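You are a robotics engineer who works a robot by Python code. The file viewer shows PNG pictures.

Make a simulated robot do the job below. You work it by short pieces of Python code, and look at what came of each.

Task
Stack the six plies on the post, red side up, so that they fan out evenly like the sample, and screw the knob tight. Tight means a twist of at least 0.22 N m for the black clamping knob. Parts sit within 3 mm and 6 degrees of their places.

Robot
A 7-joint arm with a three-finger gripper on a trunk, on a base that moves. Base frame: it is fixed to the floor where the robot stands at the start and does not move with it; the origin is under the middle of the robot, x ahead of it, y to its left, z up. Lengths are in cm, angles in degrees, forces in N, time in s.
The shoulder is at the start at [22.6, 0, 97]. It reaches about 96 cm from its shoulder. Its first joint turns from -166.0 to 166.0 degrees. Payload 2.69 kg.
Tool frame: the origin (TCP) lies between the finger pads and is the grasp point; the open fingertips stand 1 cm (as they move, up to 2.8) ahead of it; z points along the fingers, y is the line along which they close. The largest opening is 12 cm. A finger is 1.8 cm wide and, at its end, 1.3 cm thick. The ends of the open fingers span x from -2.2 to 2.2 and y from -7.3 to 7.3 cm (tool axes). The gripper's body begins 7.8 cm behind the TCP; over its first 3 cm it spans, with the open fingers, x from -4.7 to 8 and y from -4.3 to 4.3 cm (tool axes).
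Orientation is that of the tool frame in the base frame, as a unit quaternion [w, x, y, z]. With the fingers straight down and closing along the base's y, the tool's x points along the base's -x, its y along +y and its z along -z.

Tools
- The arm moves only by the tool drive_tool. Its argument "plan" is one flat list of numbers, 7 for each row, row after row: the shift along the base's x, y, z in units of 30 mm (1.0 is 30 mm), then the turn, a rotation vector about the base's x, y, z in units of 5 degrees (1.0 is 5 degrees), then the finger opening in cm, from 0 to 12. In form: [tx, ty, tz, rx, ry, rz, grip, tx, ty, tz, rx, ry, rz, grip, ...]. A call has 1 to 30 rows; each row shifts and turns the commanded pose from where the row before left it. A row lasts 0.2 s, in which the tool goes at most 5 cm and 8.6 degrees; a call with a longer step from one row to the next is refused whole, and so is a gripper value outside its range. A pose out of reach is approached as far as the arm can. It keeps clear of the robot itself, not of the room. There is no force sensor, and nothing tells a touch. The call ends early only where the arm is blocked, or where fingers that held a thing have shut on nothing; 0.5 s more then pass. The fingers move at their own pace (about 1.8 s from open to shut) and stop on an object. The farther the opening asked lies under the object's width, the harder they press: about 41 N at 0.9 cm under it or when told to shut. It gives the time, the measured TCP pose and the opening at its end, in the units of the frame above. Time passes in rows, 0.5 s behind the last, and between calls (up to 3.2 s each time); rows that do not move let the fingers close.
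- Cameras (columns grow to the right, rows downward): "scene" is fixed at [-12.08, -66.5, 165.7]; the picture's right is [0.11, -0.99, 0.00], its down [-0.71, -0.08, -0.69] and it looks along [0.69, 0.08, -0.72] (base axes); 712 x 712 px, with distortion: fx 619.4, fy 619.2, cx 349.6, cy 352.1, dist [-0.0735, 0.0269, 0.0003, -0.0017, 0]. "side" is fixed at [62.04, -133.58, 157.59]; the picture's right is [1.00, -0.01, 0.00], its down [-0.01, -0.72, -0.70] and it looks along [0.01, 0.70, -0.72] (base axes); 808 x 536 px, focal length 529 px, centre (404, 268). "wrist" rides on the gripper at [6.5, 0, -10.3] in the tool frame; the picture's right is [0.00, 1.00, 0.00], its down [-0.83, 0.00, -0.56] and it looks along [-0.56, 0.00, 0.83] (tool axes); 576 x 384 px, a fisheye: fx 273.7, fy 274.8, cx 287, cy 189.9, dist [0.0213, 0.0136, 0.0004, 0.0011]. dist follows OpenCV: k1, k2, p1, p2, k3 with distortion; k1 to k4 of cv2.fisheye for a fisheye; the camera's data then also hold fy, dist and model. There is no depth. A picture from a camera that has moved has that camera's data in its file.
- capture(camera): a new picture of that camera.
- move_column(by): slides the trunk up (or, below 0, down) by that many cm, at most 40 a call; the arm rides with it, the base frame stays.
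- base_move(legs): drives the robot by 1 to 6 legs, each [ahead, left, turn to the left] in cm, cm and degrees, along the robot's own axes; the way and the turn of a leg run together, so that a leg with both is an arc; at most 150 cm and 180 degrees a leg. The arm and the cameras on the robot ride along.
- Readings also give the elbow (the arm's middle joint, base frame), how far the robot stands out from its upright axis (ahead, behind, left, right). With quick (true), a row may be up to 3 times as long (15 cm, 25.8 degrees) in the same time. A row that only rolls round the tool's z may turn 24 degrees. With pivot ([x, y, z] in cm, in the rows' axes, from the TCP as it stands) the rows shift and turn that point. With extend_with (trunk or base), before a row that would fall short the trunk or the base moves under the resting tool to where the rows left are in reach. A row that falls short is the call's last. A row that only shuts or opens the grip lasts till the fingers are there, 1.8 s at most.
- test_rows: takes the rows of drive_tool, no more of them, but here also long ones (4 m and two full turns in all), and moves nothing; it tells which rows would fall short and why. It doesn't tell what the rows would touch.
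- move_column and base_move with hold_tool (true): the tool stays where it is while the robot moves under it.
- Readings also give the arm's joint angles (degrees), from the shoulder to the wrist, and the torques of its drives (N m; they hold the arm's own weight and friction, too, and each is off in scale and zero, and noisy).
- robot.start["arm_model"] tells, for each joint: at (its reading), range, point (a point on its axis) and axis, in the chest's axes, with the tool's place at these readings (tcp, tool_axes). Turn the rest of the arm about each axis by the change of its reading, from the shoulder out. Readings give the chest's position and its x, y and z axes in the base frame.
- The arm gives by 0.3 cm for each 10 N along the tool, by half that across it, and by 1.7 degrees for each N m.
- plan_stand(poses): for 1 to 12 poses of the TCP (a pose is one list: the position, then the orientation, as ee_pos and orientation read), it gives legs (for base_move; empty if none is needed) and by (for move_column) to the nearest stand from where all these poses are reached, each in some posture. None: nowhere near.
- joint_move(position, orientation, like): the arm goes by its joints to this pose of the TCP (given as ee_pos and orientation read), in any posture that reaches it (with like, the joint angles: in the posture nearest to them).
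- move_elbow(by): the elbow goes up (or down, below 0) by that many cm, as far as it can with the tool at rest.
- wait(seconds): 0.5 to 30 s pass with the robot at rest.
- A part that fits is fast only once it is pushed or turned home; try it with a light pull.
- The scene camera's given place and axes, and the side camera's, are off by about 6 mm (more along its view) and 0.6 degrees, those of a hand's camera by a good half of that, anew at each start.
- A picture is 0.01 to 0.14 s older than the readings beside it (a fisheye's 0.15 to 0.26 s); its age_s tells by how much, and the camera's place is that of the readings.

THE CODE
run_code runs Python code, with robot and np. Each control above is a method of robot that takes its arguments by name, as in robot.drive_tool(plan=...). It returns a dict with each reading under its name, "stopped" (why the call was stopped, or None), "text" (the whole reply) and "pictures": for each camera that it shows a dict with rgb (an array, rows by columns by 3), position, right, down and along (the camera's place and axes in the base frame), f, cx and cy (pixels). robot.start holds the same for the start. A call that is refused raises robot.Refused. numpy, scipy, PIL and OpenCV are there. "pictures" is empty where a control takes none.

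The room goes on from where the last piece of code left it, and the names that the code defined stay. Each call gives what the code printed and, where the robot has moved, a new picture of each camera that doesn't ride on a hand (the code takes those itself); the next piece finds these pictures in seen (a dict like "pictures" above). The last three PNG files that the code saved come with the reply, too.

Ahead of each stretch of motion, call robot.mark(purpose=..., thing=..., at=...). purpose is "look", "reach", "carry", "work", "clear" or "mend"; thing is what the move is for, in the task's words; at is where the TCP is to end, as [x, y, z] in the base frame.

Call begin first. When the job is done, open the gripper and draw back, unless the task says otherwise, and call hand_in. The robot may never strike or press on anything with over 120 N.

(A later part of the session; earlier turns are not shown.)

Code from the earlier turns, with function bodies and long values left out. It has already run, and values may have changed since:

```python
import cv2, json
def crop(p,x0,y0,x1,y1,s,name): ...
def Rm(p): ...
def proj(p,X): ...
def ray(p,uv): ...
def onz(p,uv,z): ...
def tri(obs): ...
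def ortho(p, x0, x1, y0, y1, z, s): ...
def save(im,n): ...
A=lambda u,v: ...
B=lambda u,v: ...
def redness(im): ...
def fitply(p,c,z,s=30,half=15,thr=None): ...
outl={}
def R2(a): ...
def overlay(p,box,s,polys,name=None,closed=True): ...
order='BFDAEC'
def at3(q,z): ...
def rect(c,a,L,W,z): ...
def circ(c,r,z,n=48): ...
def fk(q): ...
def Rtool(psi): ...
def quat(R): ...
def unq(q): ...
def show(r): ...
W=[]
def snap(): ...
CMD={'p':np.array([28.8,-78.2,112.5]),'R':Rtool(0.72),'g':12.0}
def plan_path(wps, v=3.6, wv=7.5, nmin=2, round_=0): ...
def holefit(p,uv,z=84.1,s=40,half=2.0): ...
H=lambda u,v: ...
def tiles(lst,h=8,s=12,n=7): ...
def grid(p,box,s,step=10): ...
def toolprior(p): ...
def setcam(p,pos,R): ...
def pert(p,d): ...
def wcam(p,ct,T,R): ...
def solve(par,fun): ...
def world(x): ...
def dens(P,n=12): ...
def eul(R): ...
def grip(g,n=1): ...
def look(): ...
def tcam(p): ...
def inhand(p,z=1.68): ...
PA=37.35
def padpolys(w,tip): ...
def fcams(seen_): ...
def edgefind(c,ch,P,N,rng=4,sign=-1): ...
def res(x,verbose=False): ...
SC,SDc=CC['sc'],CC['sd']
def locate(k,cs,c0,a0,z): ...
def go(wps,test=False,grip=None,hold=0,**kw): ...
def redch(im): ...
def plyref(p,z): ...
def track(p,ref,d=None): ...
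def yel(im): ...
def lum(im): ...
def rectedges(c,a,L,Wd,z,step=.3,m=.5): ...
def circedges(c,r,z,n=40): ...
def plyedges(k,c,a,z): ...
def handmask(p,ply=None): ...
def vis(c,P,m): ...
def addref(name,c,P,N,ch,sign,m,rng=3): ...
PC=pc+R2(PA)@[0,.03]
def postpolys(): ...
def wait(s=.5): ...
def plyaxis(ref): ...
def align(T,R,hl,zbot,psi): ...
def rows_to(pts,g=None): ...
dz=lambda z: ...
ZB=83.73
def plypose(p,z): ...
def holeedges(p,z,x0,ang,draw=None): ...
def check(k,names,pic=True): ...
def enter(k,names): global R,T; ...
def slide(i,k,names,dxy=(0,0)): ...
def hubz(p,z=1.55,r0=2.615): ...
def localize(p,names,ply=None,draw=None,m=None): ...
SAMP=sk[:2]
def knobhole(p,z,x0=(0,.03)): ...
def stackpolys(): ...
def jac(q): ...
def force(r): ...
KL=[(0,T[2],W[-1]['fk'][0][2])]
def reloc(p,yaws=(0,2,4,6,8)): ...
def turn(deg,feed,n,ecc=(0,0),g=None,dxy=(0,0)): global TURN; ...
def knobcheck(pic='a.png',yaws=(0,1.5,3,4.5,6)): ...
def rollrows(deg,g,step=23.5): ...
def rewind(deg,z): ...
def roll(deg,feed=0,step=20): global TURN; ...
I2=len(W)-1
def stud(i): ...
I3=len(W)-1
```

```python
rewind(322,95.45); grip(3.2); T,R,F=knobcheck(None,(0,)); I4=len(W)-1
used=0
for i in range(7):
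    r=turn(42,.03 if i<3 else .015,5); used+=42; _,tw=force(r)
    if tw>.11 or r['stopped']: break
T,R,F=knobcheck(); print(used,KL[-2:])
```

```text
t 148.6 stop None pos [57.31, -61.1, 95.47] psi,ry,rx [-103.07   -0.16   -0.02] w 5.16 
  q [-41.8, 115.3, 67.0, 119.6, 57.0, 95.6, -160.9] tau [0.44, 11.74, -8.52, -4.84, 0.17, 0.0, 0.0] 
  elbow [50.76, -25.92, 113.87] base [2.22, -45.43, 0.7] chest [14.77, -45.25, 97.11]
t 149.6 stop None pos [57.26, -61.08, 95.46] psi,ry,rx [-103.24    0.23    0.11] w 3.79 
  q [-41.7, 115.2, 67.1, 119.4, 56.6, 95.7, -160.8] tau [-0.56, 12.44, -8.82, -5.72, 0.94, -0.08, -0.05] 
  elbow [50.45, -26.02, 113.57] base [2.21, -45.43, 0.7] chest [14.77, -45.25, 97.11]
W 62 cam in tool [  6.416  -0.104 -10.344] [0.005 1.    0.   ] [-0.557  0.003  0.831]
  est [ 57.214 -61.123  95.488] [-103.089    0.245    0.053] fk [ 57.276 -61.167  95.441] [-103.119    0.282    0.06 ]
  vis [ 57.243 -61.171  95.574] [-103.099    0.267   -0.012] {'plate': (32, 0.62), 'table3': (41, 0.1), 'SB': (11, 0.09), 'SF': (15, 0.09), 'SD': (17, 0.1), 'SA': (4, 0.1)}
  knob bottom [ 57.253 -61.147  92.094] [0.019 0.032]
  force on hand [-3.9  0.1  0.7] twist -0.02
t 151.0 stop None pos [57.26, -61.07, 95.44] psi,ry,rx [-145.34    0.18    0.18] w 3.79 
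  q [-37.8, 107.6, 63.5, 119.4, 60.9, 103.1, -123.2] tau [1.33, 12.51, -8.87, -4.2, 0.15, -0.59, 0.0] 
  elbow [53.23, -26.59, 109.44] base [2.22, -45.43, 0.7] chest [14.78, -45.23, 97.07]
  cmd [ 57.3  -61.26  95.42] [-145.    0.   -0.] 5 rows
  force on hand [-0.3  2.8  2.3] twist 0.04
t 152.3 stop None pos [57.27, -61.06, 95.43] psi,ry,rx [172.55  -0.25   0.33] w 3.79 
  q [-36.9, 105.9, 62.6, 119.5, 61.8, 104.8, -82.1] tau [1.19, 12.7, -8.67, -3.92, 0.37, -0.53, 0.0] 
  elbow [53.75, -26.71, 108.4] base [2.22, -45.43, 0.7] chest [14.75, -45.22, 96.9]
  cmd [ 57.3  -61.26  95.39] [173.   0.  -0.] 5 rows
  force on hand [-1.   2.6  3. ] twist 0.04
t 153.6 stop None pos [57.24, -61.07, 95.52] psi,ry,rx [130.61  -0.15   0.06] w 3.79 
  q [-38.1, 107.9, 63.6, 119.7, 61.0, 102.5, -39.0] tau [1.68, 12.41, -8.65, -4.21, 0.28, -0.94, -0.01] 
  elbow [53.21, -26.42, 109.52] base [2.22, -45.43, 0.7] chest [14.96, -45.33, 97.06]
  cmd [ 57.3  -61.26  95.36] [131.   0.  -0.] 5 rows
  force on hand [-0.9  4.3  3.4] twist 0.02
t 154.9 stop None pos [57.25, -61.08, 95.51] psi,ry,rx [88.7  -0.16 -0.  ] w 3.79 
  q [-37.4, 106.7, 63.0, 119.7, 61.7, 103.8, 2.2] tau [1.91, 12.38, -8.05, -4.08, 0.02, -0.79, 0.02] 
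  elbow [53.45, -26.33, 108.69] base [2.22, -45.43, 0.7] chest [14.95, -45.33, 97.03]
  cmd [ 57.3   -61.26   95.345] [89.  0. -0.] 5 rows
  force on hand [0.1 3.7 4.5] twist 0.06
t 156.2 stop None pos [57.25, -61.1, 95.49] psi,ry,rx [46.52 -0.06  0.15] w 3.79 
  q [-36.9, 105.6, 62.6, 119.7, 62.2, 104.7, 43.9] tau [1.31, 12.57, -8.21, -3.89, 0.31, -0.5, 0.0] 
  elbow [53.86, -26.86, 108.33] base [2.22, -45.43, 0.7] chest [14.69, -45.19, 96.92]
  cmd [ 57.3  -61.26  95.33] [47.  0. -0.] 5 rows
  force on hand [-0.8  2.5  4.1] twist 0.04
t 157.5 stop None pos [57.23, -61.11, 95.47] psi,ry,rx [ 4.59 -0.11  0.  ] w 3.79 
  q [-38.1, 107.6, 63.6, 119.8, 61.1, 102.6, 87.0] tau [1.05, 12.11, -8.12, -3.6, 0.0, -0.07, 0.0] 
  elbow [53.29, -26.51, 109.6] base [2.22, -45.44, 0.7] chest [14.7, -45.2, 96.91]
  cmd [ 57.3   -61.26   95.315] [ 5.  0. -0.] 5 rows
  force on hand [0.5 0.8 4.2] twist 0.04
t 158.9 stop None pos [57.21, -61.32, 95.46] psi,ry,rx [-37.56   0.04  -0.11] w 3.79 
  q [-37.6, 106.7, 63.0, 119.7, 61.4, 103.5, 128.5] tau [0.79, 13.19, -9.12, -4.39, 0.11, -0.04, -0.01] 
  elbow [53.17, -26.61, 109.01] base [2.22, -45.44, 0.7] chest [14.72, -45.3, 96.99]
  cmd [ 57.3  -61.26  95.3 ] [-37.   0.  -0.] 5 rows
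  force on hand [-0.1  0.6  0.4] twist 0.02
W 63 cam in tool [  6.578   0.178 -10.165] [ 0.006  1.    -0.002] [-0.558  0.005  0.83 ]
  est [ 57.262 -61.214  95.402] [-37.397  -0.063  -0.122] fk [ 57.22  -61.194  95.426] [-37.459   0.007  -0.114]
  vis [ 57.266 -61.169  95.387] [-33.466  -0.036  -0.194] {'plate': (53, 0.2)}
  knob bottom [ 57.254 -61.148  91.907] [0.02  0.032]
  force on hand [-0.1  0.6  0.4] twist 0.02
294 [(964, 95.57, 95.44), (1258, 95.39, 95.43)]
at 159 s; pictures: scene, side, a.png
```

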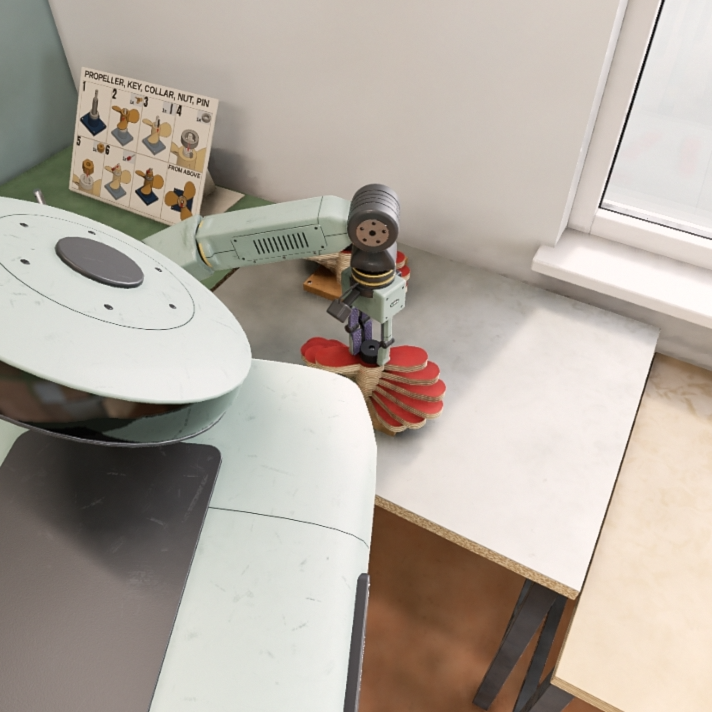

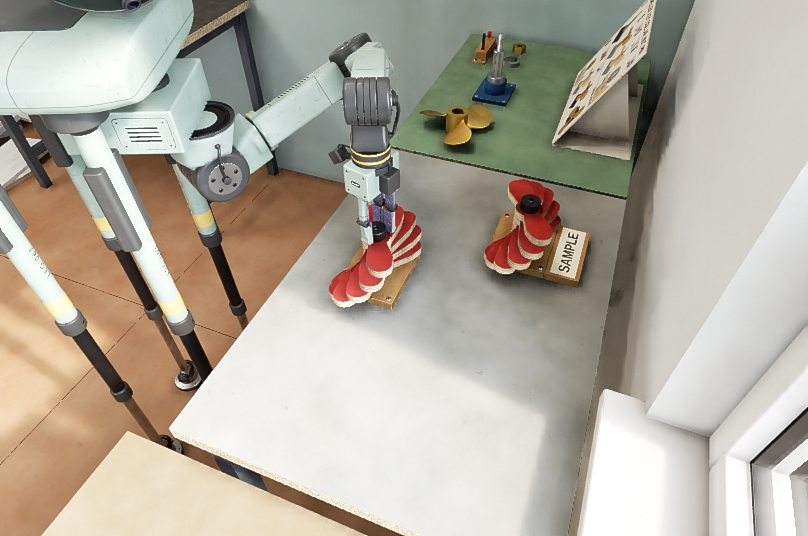

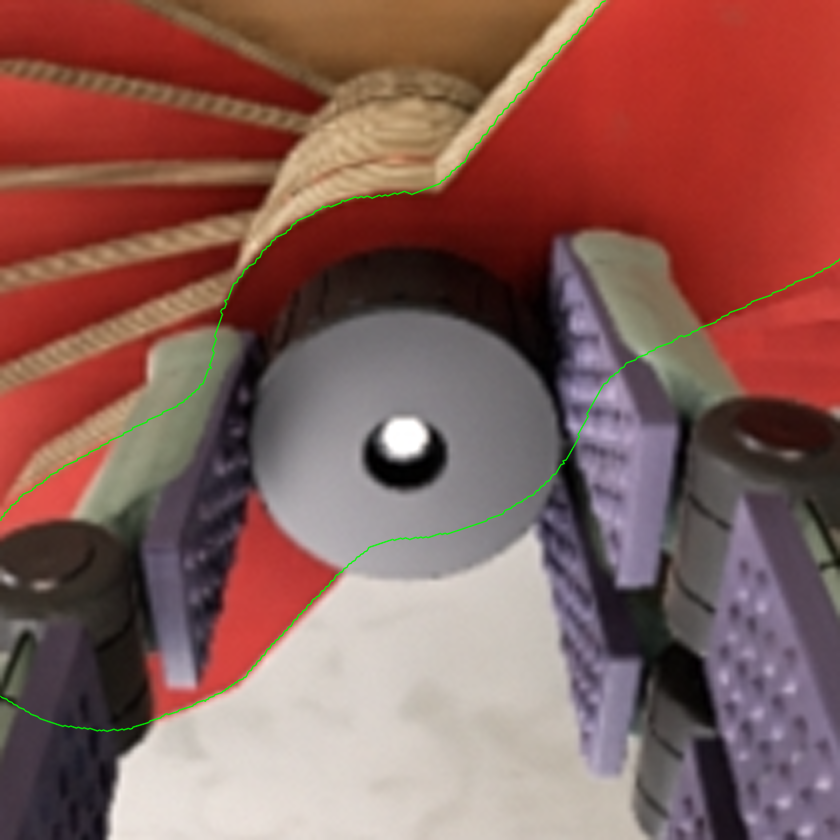

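```python
r=turn(32,.01,4); T,R,F=knobcheck(None)
def ribs(i,zk_=1.33):
    c=tcam(W[i]); k=(-.03,.03); a=np.radians(np.linspace(-70,70,1120)); zs=np.linspace(zk_+2.2,zk_-.2,110)
    P=np.stack([k[0]+1.88*np.cos(a)[None]+0*zs[:,None],k[1]+1.88*np.sin(a)[None]+0*zs[:,None],zs[:,None]+0*a[None]],-1); uv=proj(c,P).astype(np.float32)
    im=cv2.remap(np.ascontiguousarray(c['rgb']),uv[...,0],uv[...,1],cv2.INTER_CUBIC); im=np.clip(im*3.5,0,255).astype(np.uint8); cv2.putText(im,str(i),(4,20),0,.6,(0,255,0),1); return im
save(np.vstack([ribs(i) for i in (59,60,61,62,63,64)]),'a.png')
save(np.hstack([stud(i) for i in (58,61,64)]),'b.png')
s1,s2=fcams(seen)
save(np.hstack([overlay(s2,(355,210,397,255),15,[circ(PC,1.88,94.13),circ(PC,1.88,92.13),circ(PC,2.62,92.13)]),overlay(s2,(510,182,552,227),15,[circ(SAMP,1.88,94.13),circ(SAMP,1.88,92.13),circ(SAMP,2.62,92.13)])]),'c.png')
```

```text
t 160.0 stop None pos [57.2, -61.32, 95.45] psi,ry,rx [-69.48   0.    -0.  ] w 3.79 
  q [-36.3, 104.4, 62.0, 119.6, 62.6, 105.8, 159.3] tau [0.04, 13.75, -9.02, -5.21, 0.75, -0.4, -0.01] 
  elbow [54.39, -26.92, 107.85] base [2.21, -45.43, 0.7] chest [14.69, -45.28, 97.04]
  cmd [ 57.3  -61.26  95.29] [-69.   0.  -0.] 4 rows
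W 64 cam in tool [  6.674  -0.    -10.35 ] [0.006 1.    0.004] [-0.556  0.     0.831]
  est [ 57.171 -61.244  95.478] [-69.293   0.102  -0.069] fk [ 57.265 -61.199  95.357] [-69.439   0.122  -0.017]
  vis [ 57.23  -61.196  95.445] [-66.101   0.056  -0.12 ] {'plate': (45, 0.19), 'table3': (32, 0.19), 'SB': (17, 0.0), 'SF': (20, 0.1), 'SD': (25, 0.1), 'SA': (16, 0.1)}
  knob bottom [ 57.233 -61.167  91.965] [-0.001  0.012]
  force on hand [-3.   1.8  0.2] twist 0.02
at 160 s; pictures: scene, side, a.png, b.png, c.png
```

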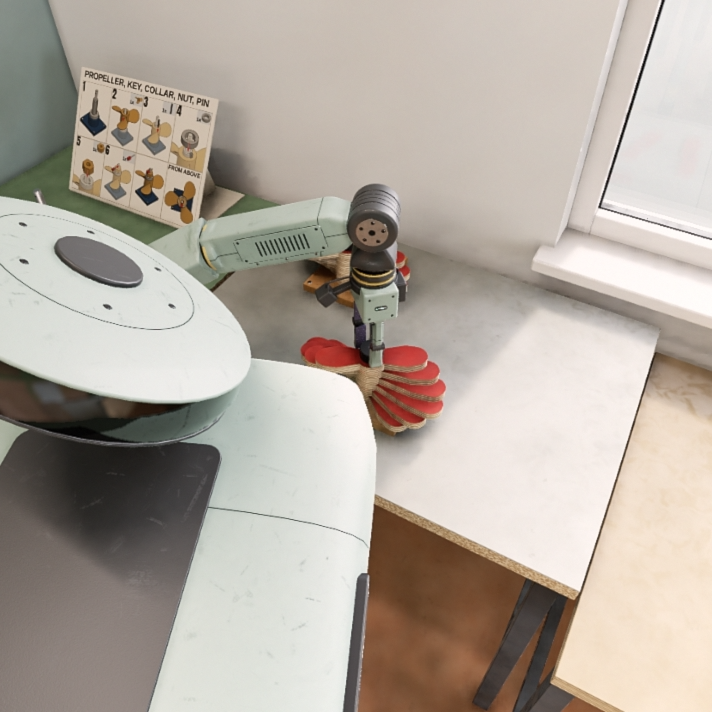

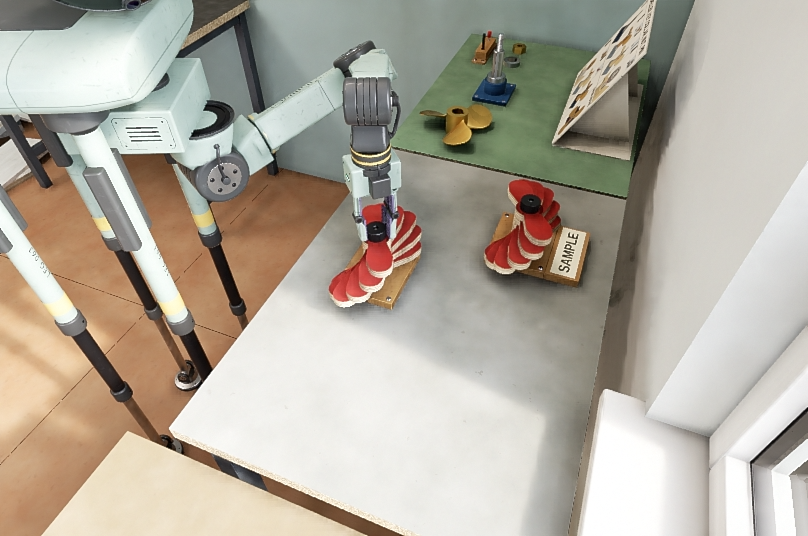

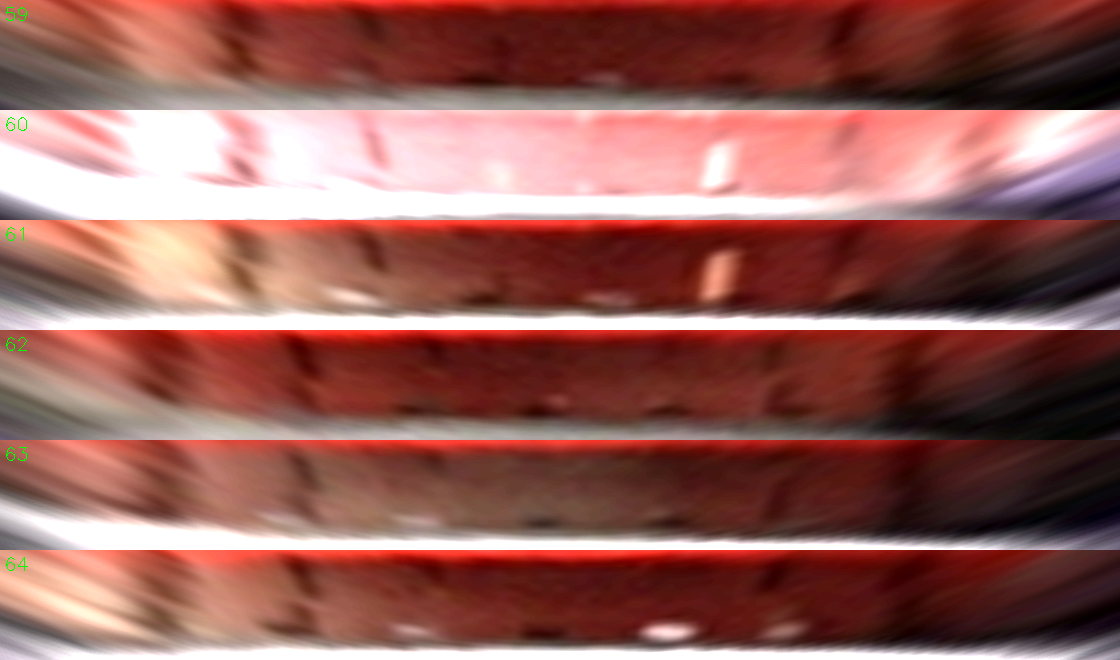

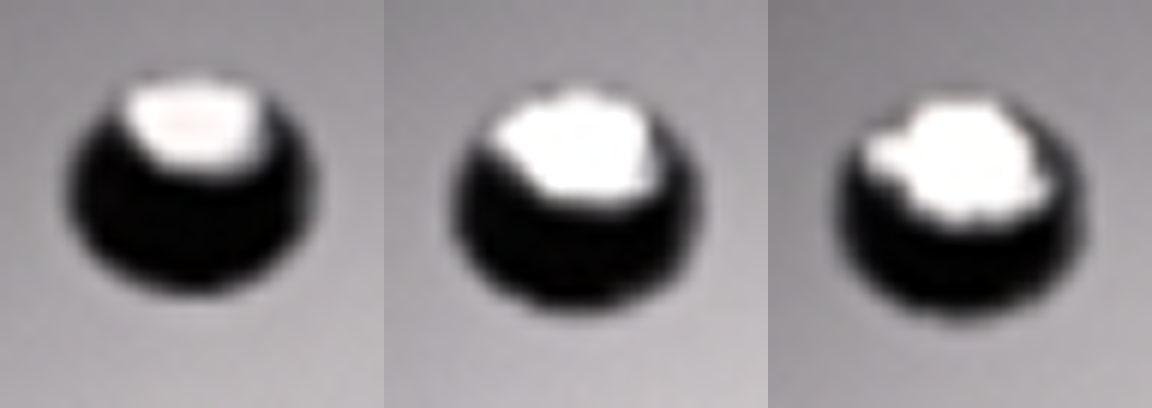

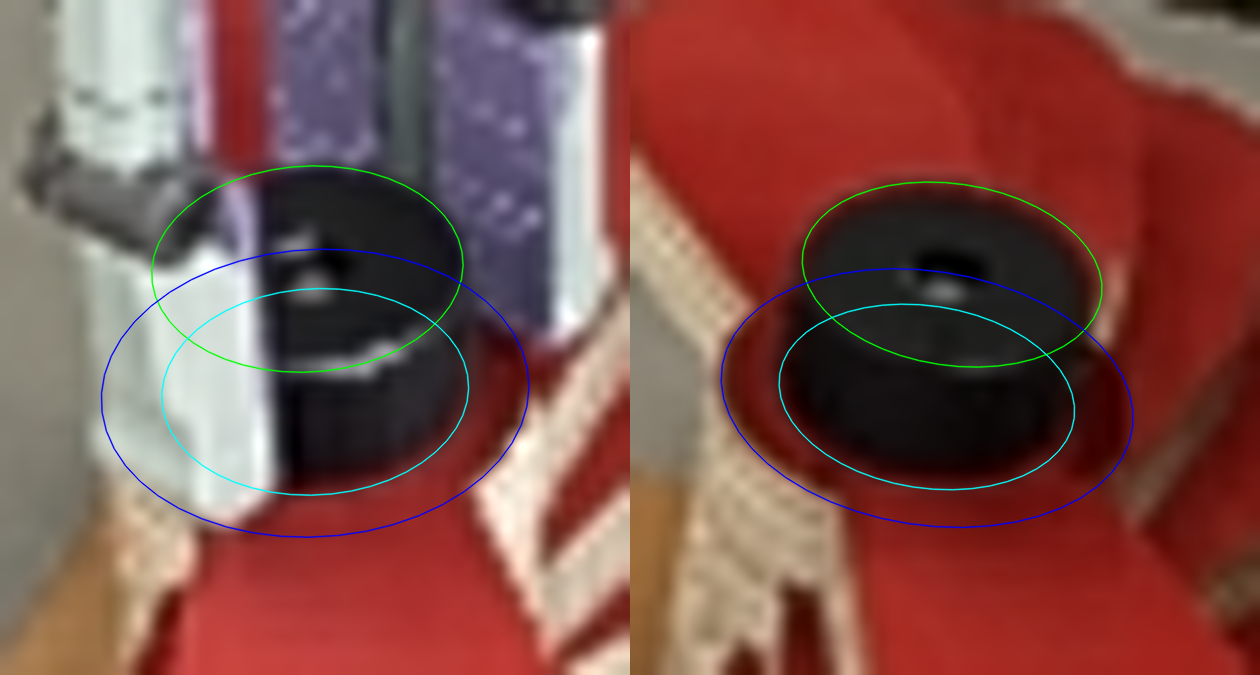

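```python
rewind(326,95.33); grip(3.2); T,R,F=knobcheck(None,(0,)); I5=len(W)-1
used=0
for i in range(7):
    r=turn(42,.025 if i<3 else .012,5); used+=42; _,tw=force(r)
    if tw>.12 or r['stopped']: break
T,R,F=knobcheck(); print(used,KL[-2:])
save(np.vstack([ribs(i) for i in (I5,len(W)-1)]),'b.png')
```

```text
t 164.4 stop None pos [57.38, -61.11, 95.51] psi,ry,rx [-103.32   -0.18    0.14] w 5.18 
  q [-41.7, 115.3, 67.1, 119.7, 57.0, 95.5, -160.8] tau [0.52, 12.21, -8.74, -5.55, 0.04, 0.13, 0.0] 
  elbow [50.44, -26.09, 113.5] base [2.22, -45.43, 0.7] chest [14.74, -45.22, 97.03]
t 165.5 stop None pos [57.27, -61.09, 95.41] psi,ry,rx [-103.4     0.14    0.18] w 3.73 
  q [-41.7, 115.3, 67.2, 119.5, 56.7, 95.6, -160.6] tau [0.03, 12.06, -8.84, -5.69, 0.78, -0.11, -0.04] 
  elbow [50.6, -26.22, 113.83] base [2.21, -45.43, 0.7] chest [14.74, -45.2, 97.02]
W 65 cam in tool [  6.358  -0.163 -10.384] [0.005 1.    0.001] [-0.556  0.002  0.831]
  est [ 57.186 -61.147  95.454] [-103.24     0.171    0.165] fk [ 57.283 -61.167  95.377] [-103.349    0.157    0.161]
  vis [ 57.246 -61.157  95.47 ] [-103.315    0.166    0.095] {'plate': (32, 0.5), 'table3': (41, 0.11), 'SB': (11, 0.1), 'SF': (15, 0.1), 'SD': (17, 0.09), 'SA': (4, 0.11)}
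  knob bottom [ 57.262 -61.126  91.99 ] [0.028 0.053]
  force on hand [-3.2  0.5  0.8] twist -0.0
t 166.9 stop None pos [57.26, -61.07, 95.39] psi,ry,rx [-145.45    0.07    0.22] w 3.73 
  q [-37.4, 106.8, 63.3, 119.6, 61.4, 103.6, -123.6] tau [0.77, 13.06, -9.11, -5.45, 0.91, -0.43, 0.03] 
  elbow [53.3, -27.05, 108.92] base [2.22, -45.43, 0.7] chest [14.74, -45.19, 97.04]
  cmd [ 57.3   -61.26   95.305] [-145.    0.   -0.] 5 rows
  force on hand [-3.6  2.2  0.5] twist 0.06
t 168.2 stop None pos [57.27, -61.05, 95.38] psi,ry,rx [172.78  -0.01   0.23] w 3.73 
  q [-37.7, 107.0, 63.3, 119.7, 61.4, 103.4, -81.6] tau [0.88, 13.51, -9.18, -4.13, -0.07, -0.12, 0.02] 
  elbow [53.53, -26.61, 109.32] base [2.22, -45.44, 0.6] chest [14.75, -45.22, 97.01]
  cmd [ 57.3  -61.26  95.28] [173.   0.  -0.] 5 rows
  force on hand [0.7 0.8 0.2] twist 0.06
t 169.5 stop None pos [57.29, -61.05, 95.36] psi,ry,rx [130.97  -0.1    0.21] w 3.73 
  q [-37.3, 106.5, 62.9, 119.7, 61.7, 104.0, -40.0] tau [2.06, 13.0, -9.51, -4.56, 0.21, -0.75, 0.05] 
  elbow [53.71, -26.7, 108.61] base [2.22, -45.43, 0.7] chest [14.89, -45.19, 97.0]
  cmd [ 57.3   -61.26   95.255] [131.   0.  -0.] 5 rows
  force on hand [-0.4  3.7  0.3] twist 0.08
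t 170.8 stop None pos [57.32, -61.13, 95.19] psi,ry,rx [89.35 -0.16  0.32] w 3.73 
  q [-38.3, 108.3, 63.9, 119.8, 60.9, 102.1, 2.5] tau [0.67, 12.63, -9.35, -4.03, 0.07, -0.33, 0.27] 
  elbow [52.87, -26.25, 110.15] base [2.21, -45.44, 0.6] chest [14.78, -45.26, 96.93]
  cmd [ 57.3   -61.26   95.243] [89.  0. -0.] 5 rows
  force on hand [0.1 1.6 0.9] twist 0.31
W 66 cam in tool [  6.401   0.008 -10.517] [0.004 1.    0.001] [-0.554  0.001  0.832]
  est [ 57.309 -61.088  95.294] [89.473 -0.201  0.285] fk [ 57.27  -61.17   95.336] [89.313 -0.273  0.195]
  vis [ 57.208 -61.191  95.462] [92.565 -0.2    0.165] {'plate': (43, 0.3), 'table3': (38, 0.1), 'SB': (17, 0.1), 'SF': (20, 0.05), 'SD': (25, 0.2), 'SA': (13, 0.0)}
  knob bottom [ 57.201 -61.212  91.982] [-0.033 -0.033]
  force on hand [0.1 1.6 0.9] twist 0.31
168 [(1290, 95.47, 95.38), (1458, 95.46, 95.34)]
at 171 s; pictures: scene, side, a.png, b.png
```

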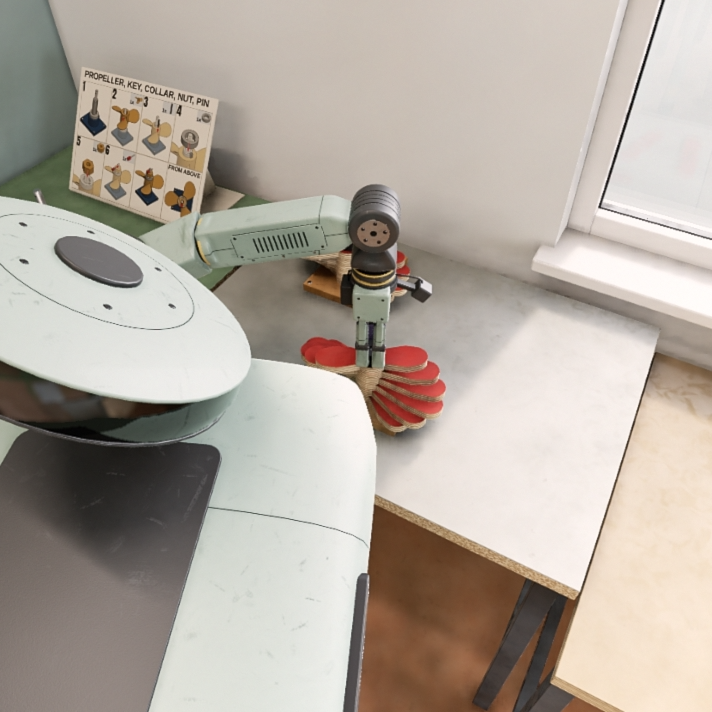

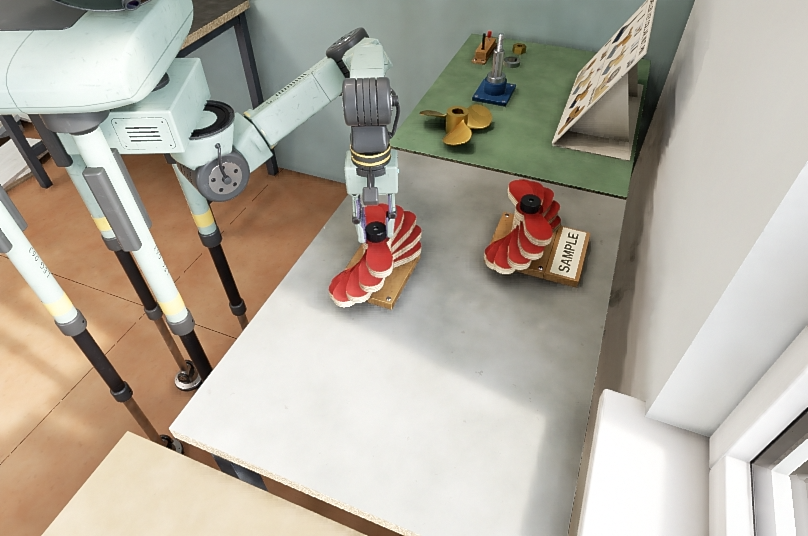

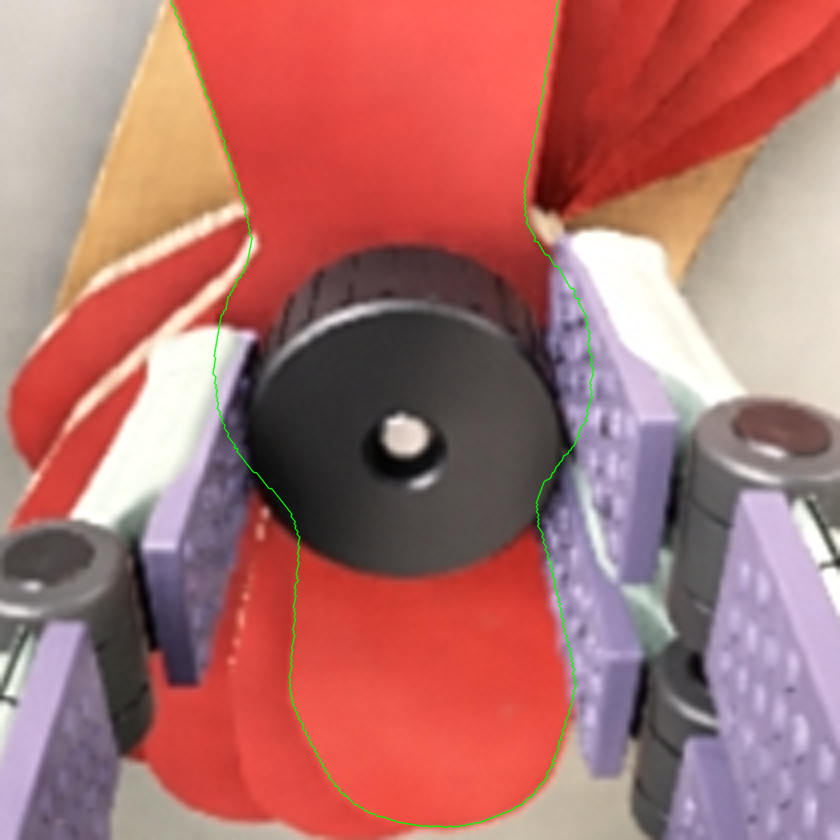

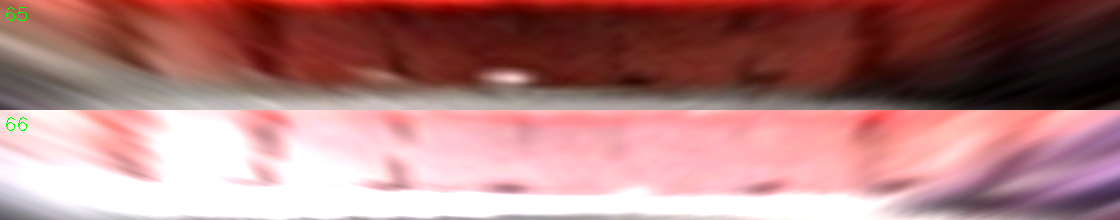

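```python
r=turn(8,0,3); force(r)
r=wait(); T,R,F=knobcheck(None,(0,))
def ribs(i,zk_=1.33):
    c=tcam(W[i]); k=(-.03,.03); a=np.radians(np.linspace(-70,70,1120)); zs=np.linspace(zk_+2.2,zk_-.2,110)
    P=np.stack([k[0]+1.88*np.cos(a)[None]+0*zs[:,None],k[1]+1.88*np.sin(a)[None]+0*zs[:,None],zs[:,None]+0*a[None]],-1); uv=proj(c,P).astype(np.float32)
    im=cv2.remap(np.ascontiguousarray(c['rgb']),uv[...,0],uv[...,1],cv2.INTER_CUBIC); im=np.clip(im*(100/np.median(im[20:80])),0,255).astype(np.uint8); cv2.putText(im,str(i),(4,20),0,.6,(0,255,0),1); return im
save(np.vstack([ribs(i) for i in (65,66,67)]),'b.png')
```

```text
t 171.6 stop None pos [57.32, -61.13, 95.19] psi,ry,rx [81.4  -0.26  0.22] w 3.73 
  q [-37.6, 106.8, 63.2, 119.8, 61.6, 103.5, 9.6] tau [0.81, 13.1, -9.39, -4.0, 0.1, 0.03, 0.29] 
  elbow [53.62, -26.76, 109.14] base [2.22, -45.43, 0.7] chest [14.8, -45.25, 96.93]
  cmd [ 57.3   -61.26   95.243] [81.  0. -0.] 3 rows
  force on hand [0.2 0.3 0.1] twist 0.32
t 172.1 stop None pos [57.32, -61.13, 95.19] psi,ry,rx [81.4  -0.26  0.22] w 3.73 
  q [-37.6, 106.8, 63.2, 119.8, 61.6, 103.6, 9.7] tau [0.08, 13.85, -9.09, -3.68, 0.24, 0.01, 0.14] 
  elbow [53.62, -26.76, 109.14] base [2.22, -45.43, 0.7] chest [14.8, -45.25, 96.93]
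W 67 cam in tool [  6.414   0.023 -10.539] [ 0.004  1.    -0.   ] [-0.556  0.002  0.831]
  est [ 57.301 -61.081  95.312] [81.512 -0.254  0.246] fk [ 57.26  -61.104  95.316] [81.36  -0.165  0.25 ]
  vis [ 57.24  -61.13   95.427] [81.473 -0.223  0.163] {'plate': (32, 0.45), 'table3': (37, 0.1), 'SB': (17, 0.1), 'SF': (20, 0.1), 'SD': (25, 0.03), 'SA': (16, 0.1), 'SE': (5, 0.09)}
  knob bottom [ 57.229 -61.147  91.947] [-0.005  0.032]
  force on hand [-0.4  0.1  0.8] twist 0.18
at 172 s; pictures: scene, side, b.png
```

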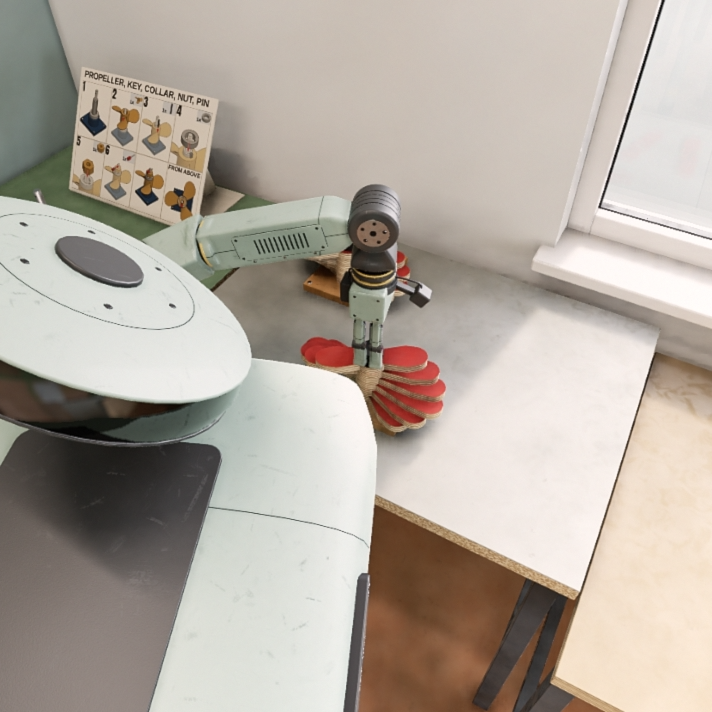

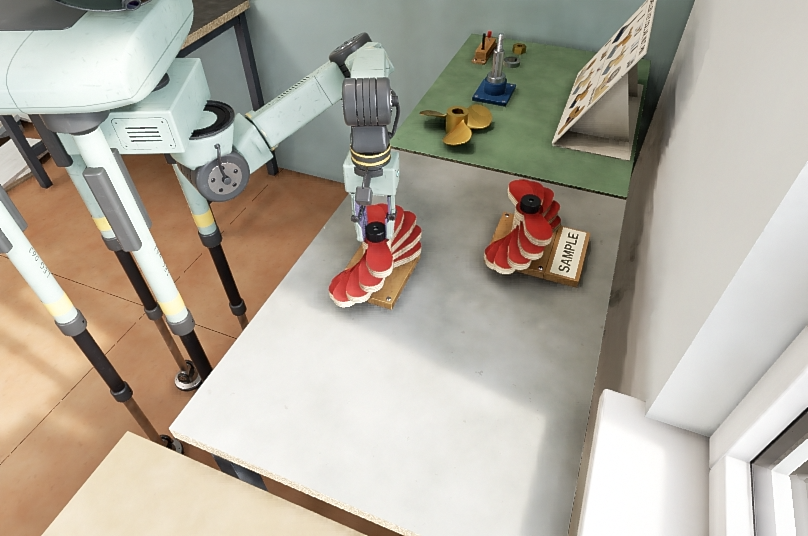

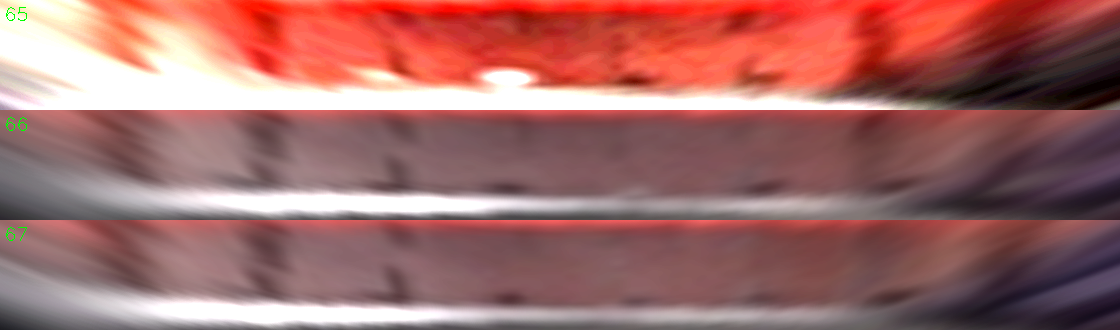

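```python
r=turn(12,0,3); T,R,F=knobcheck(None,(0,1.5,3))
save(np.vstack([ribs(i) for i in (66,67,68)]),'b.png')
```

```text
t 173.0 stop None pos [57.31, -61.16, 95.18] psi,ry,rx [69.38 -0.32 -0.06] w 3.73 
  q [-38.2, 107.9, 63.7, 119.8, 61.0, 102.3, 22.3] tau [0.68, 12.81, -9.29, -4.32, 0.11, 0.41, 0.33] 
  elbow [53.19, -26.36, 109.71] base [2.22, -45.43, 0.7] chest [14.79, -45.26, 96.9]
  cmd [ 57.3   -61.26   95.243] [69.  0. -0.] 3 rows
W 68 cam in tool [  6.496   0.026 -10.447] [ 0.003  1.    -0.003] [-0.556  0.005  0.831]
  est [ 57.273 -61.138  95.257] [69.483 -0.239  0.006] fk [ 57.258 -61.188  95.339] [69.372 -0.173 -0.002]
  vis [ 57.24  -61.061  95.399] [69.712 -0.25  -0.08 ] {'plate': (29, 0.5), 'table3': (24, 0.2), 'SB': (17, 0.11), 'SF': (20, 0.08), 'SD': (25, 0.09), 'SA': (16, 0.1)}
  knob bottom [ 57.226 -61.087  91.919] [-0.008  0.092]
  force on hand [ 0.1 -1.2 -0.3] twist 0.36
at 173 s; pictures: scene, side, b.png
```

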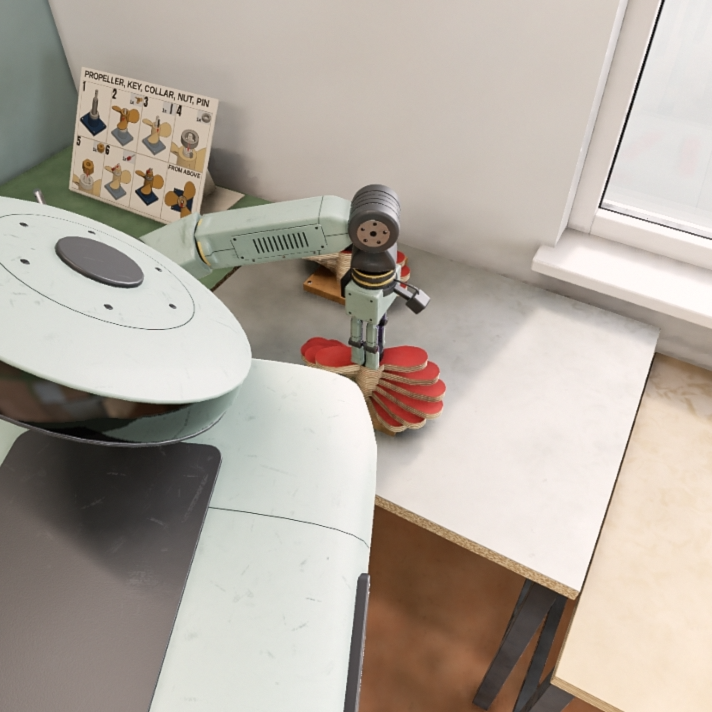

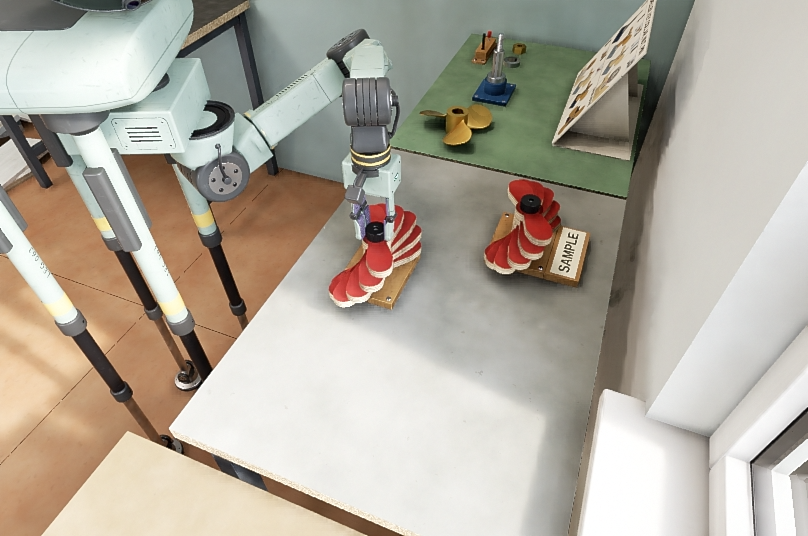

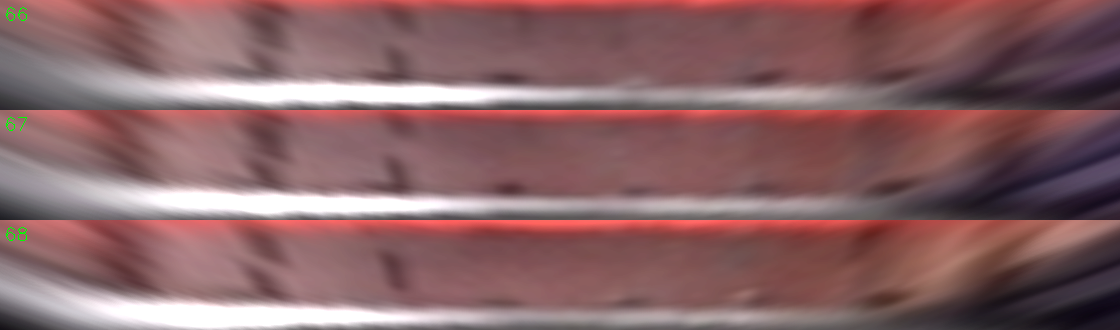

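```python
r=turn(15,0,3); force(r)
r=wait(); T,R,F=knobcheck(None,(0,))
save(np.vstack([ribs(i) for i in (67,68,69)]),'b.png')
```

```text
t 174.0 stop None pos [57.22, -61.25, 95.24] psi,ry,rx [54.51 -0.15 -0.05] w 3.76 
  q [-37.7, 106.9, 63.2, 119.8, 61.4, 103.2, 36.7] tau [0.08, 13.07, -9.03, -4.35, 0.45, 0.52, 0.43] 
  elbow [53.52, -26.55, 109.07] base [2.21, -45.44, 0.6] chest [14.78, -45.27, 96.93]
  cmd [ 57.3   -61.26   95.243] [54.  0. -0.] 3 rows
  force on hand [-1.3 -1.7  0.3] twist 0.46
t 174.5 stop None pos [57.21, -61.25, 95.24] psi,ry,rx [54.26  0.05 -0.15] w 3.76 
  q [-37.6, 106.8, 63.2, 119.8, 61.4, 103.2, 36.8] tau [-0.19, 13.37, -8.72, -4.34, 0.4, 0.64, 0.35] 
  elbow [53.52, -26.55, 109.07] base [2.22, -45.43, 0.7] chest [14.79, -45.26, 96.93]
W 69 cam in tool [  6.492  -0.016 -10.453] [ 0.004  1.    -0.001] [-0.556  0.003  0.831]
  est [ 57.21  -61.235  95.321] [54.362  0.048 -0.103] fk [ 57.185 -61.269  95.316] [54.213  0.022 -0.153]
  vis [ 57.184 -61.127  95.406] [54.198 -0.015 -0.216] {'plate': (26, 0.19), 'table3': (15, 0.41), 'SF': (13, 0.1), 'SD': (25, 0.1), 'SA': (16, 0.1)}
  knob bottom [ 57.151 -61.152  91.926] [-0.083  0.027]
  force on hand [-1.2 -2.3  0.7] twist 0.38
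at 174 s; pictures: scene, side, b.png
```

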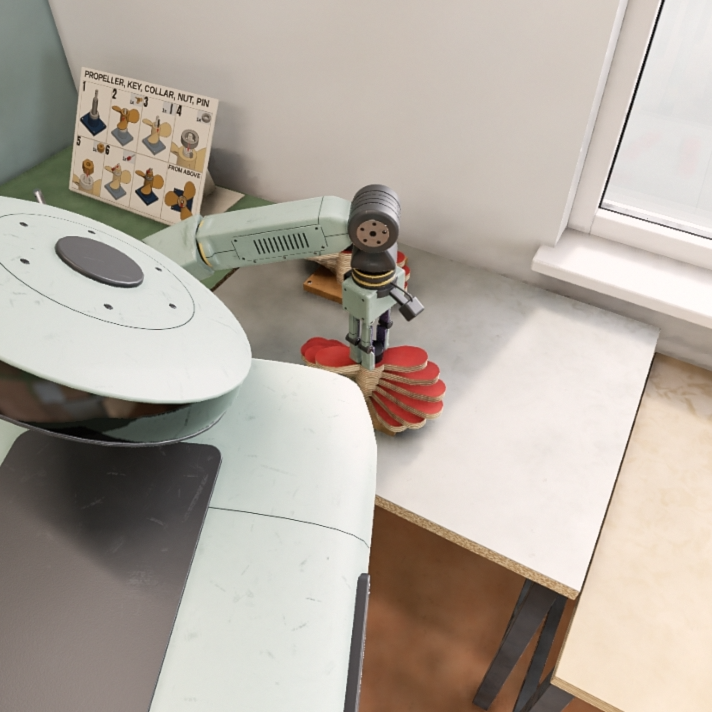

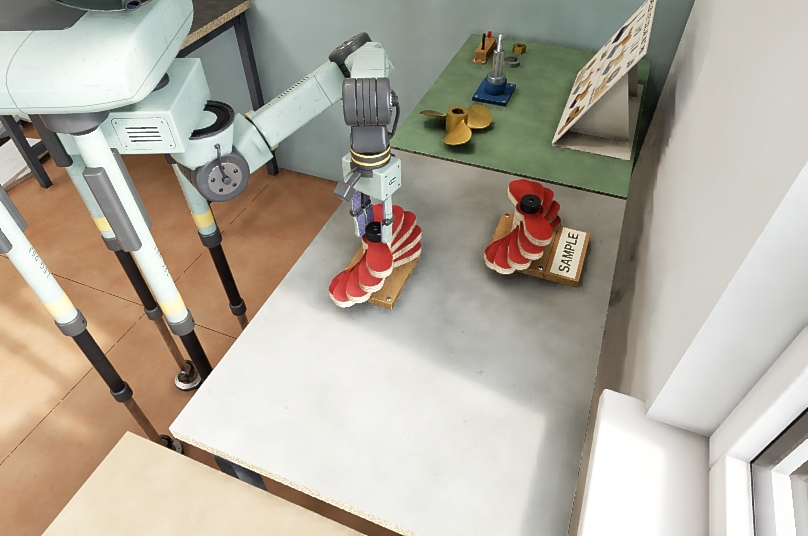

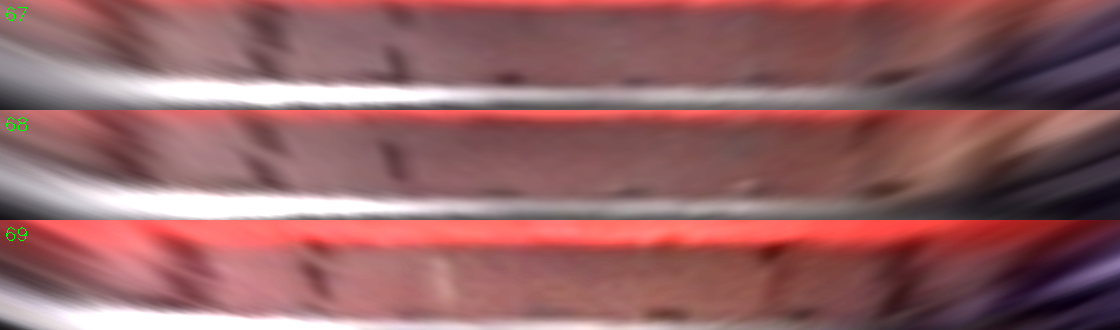

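```python
robot.mark(purpose='clear',thing='black clamping knob',at=[52,-62,108])
grip(6.5)
p0=CMD['p'].copy()
go([(p0+[0,0,5],None,9),([52,-62,108],None,12)],v=3.)
c=look(); overlay(c,(0,0,576,384),2,[],'a.png')
s1=setcam(robot.capture(camera='scene')['pictures']['scene'],SC['position'],Rm(SC)); s2=setcam(robot.capture(camera='side')['pictures']['side'],SDc['position'],Rm(SDc))
pol=stackpolys()+[at3(outl[k]@R2(PA+12*i).T+SAMP,ZB+1.4*(i+1)) for i,k in enumerate(order)]+[circ(PC,1.88,94.13),circ(SAMP,1.88,94.13)]
save(np.vstack([overlay(s2,(320,170,600,315),5,pol),overlay(s2,(320,170,600,315),5,[])]),'b.png')
overlay(s1,(280,220,460,445),5,[],'c.png')
```

```text
t 175.2 stop None pos [57.23, -61.12, 95.27] psi,ry,rx [53.64  0.1  -0.05] w 6.45 
  q [-37.8, 106.7, 63.1, 119.9, 61.5, 103.4, 37.3] tau [0.37, 12.94, -8.92, -4.41, 0.02, 0.07, -0.04] 
  elbow [53.4, -26.14, 109.14] base [2.22, -45.43, 0.7] chest [14.8, -45.24, 96.93]
t 177.1 stop None pos [51.97, -61.75, 108.36] psi,ry,rx [53.59 -0.26  0.  ] w 11.98 
  q [-35.6, 118.3, 49.5, 109.8, 46.5, 112.1, 33.3] tau [0.19, 11.6, -7.32, -5.86, -0.08, 0.14, -0.08] 
  elbow [51.12, -29.5, 116.22] base [2.22, -45.43, 0.7] chest [14.8, -45.25, 96.93]
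  cmd [ 52. -62. 108.] [54.  0. -0.] 7 rows
W 70 cam in tool [  6.323  -0.086 -10.317] [ 0.004  1.    -0.001] [-0.555  0.003  0.832]
  est [ 52.039 -61.695 108.367] [53.702 -0.214  0.012] fk [ 51.941 -61.814 108.365] [53.625 -0.181 -0.088]
at 177 s; pictures: scene, side, a.png, b.png, c.png
```

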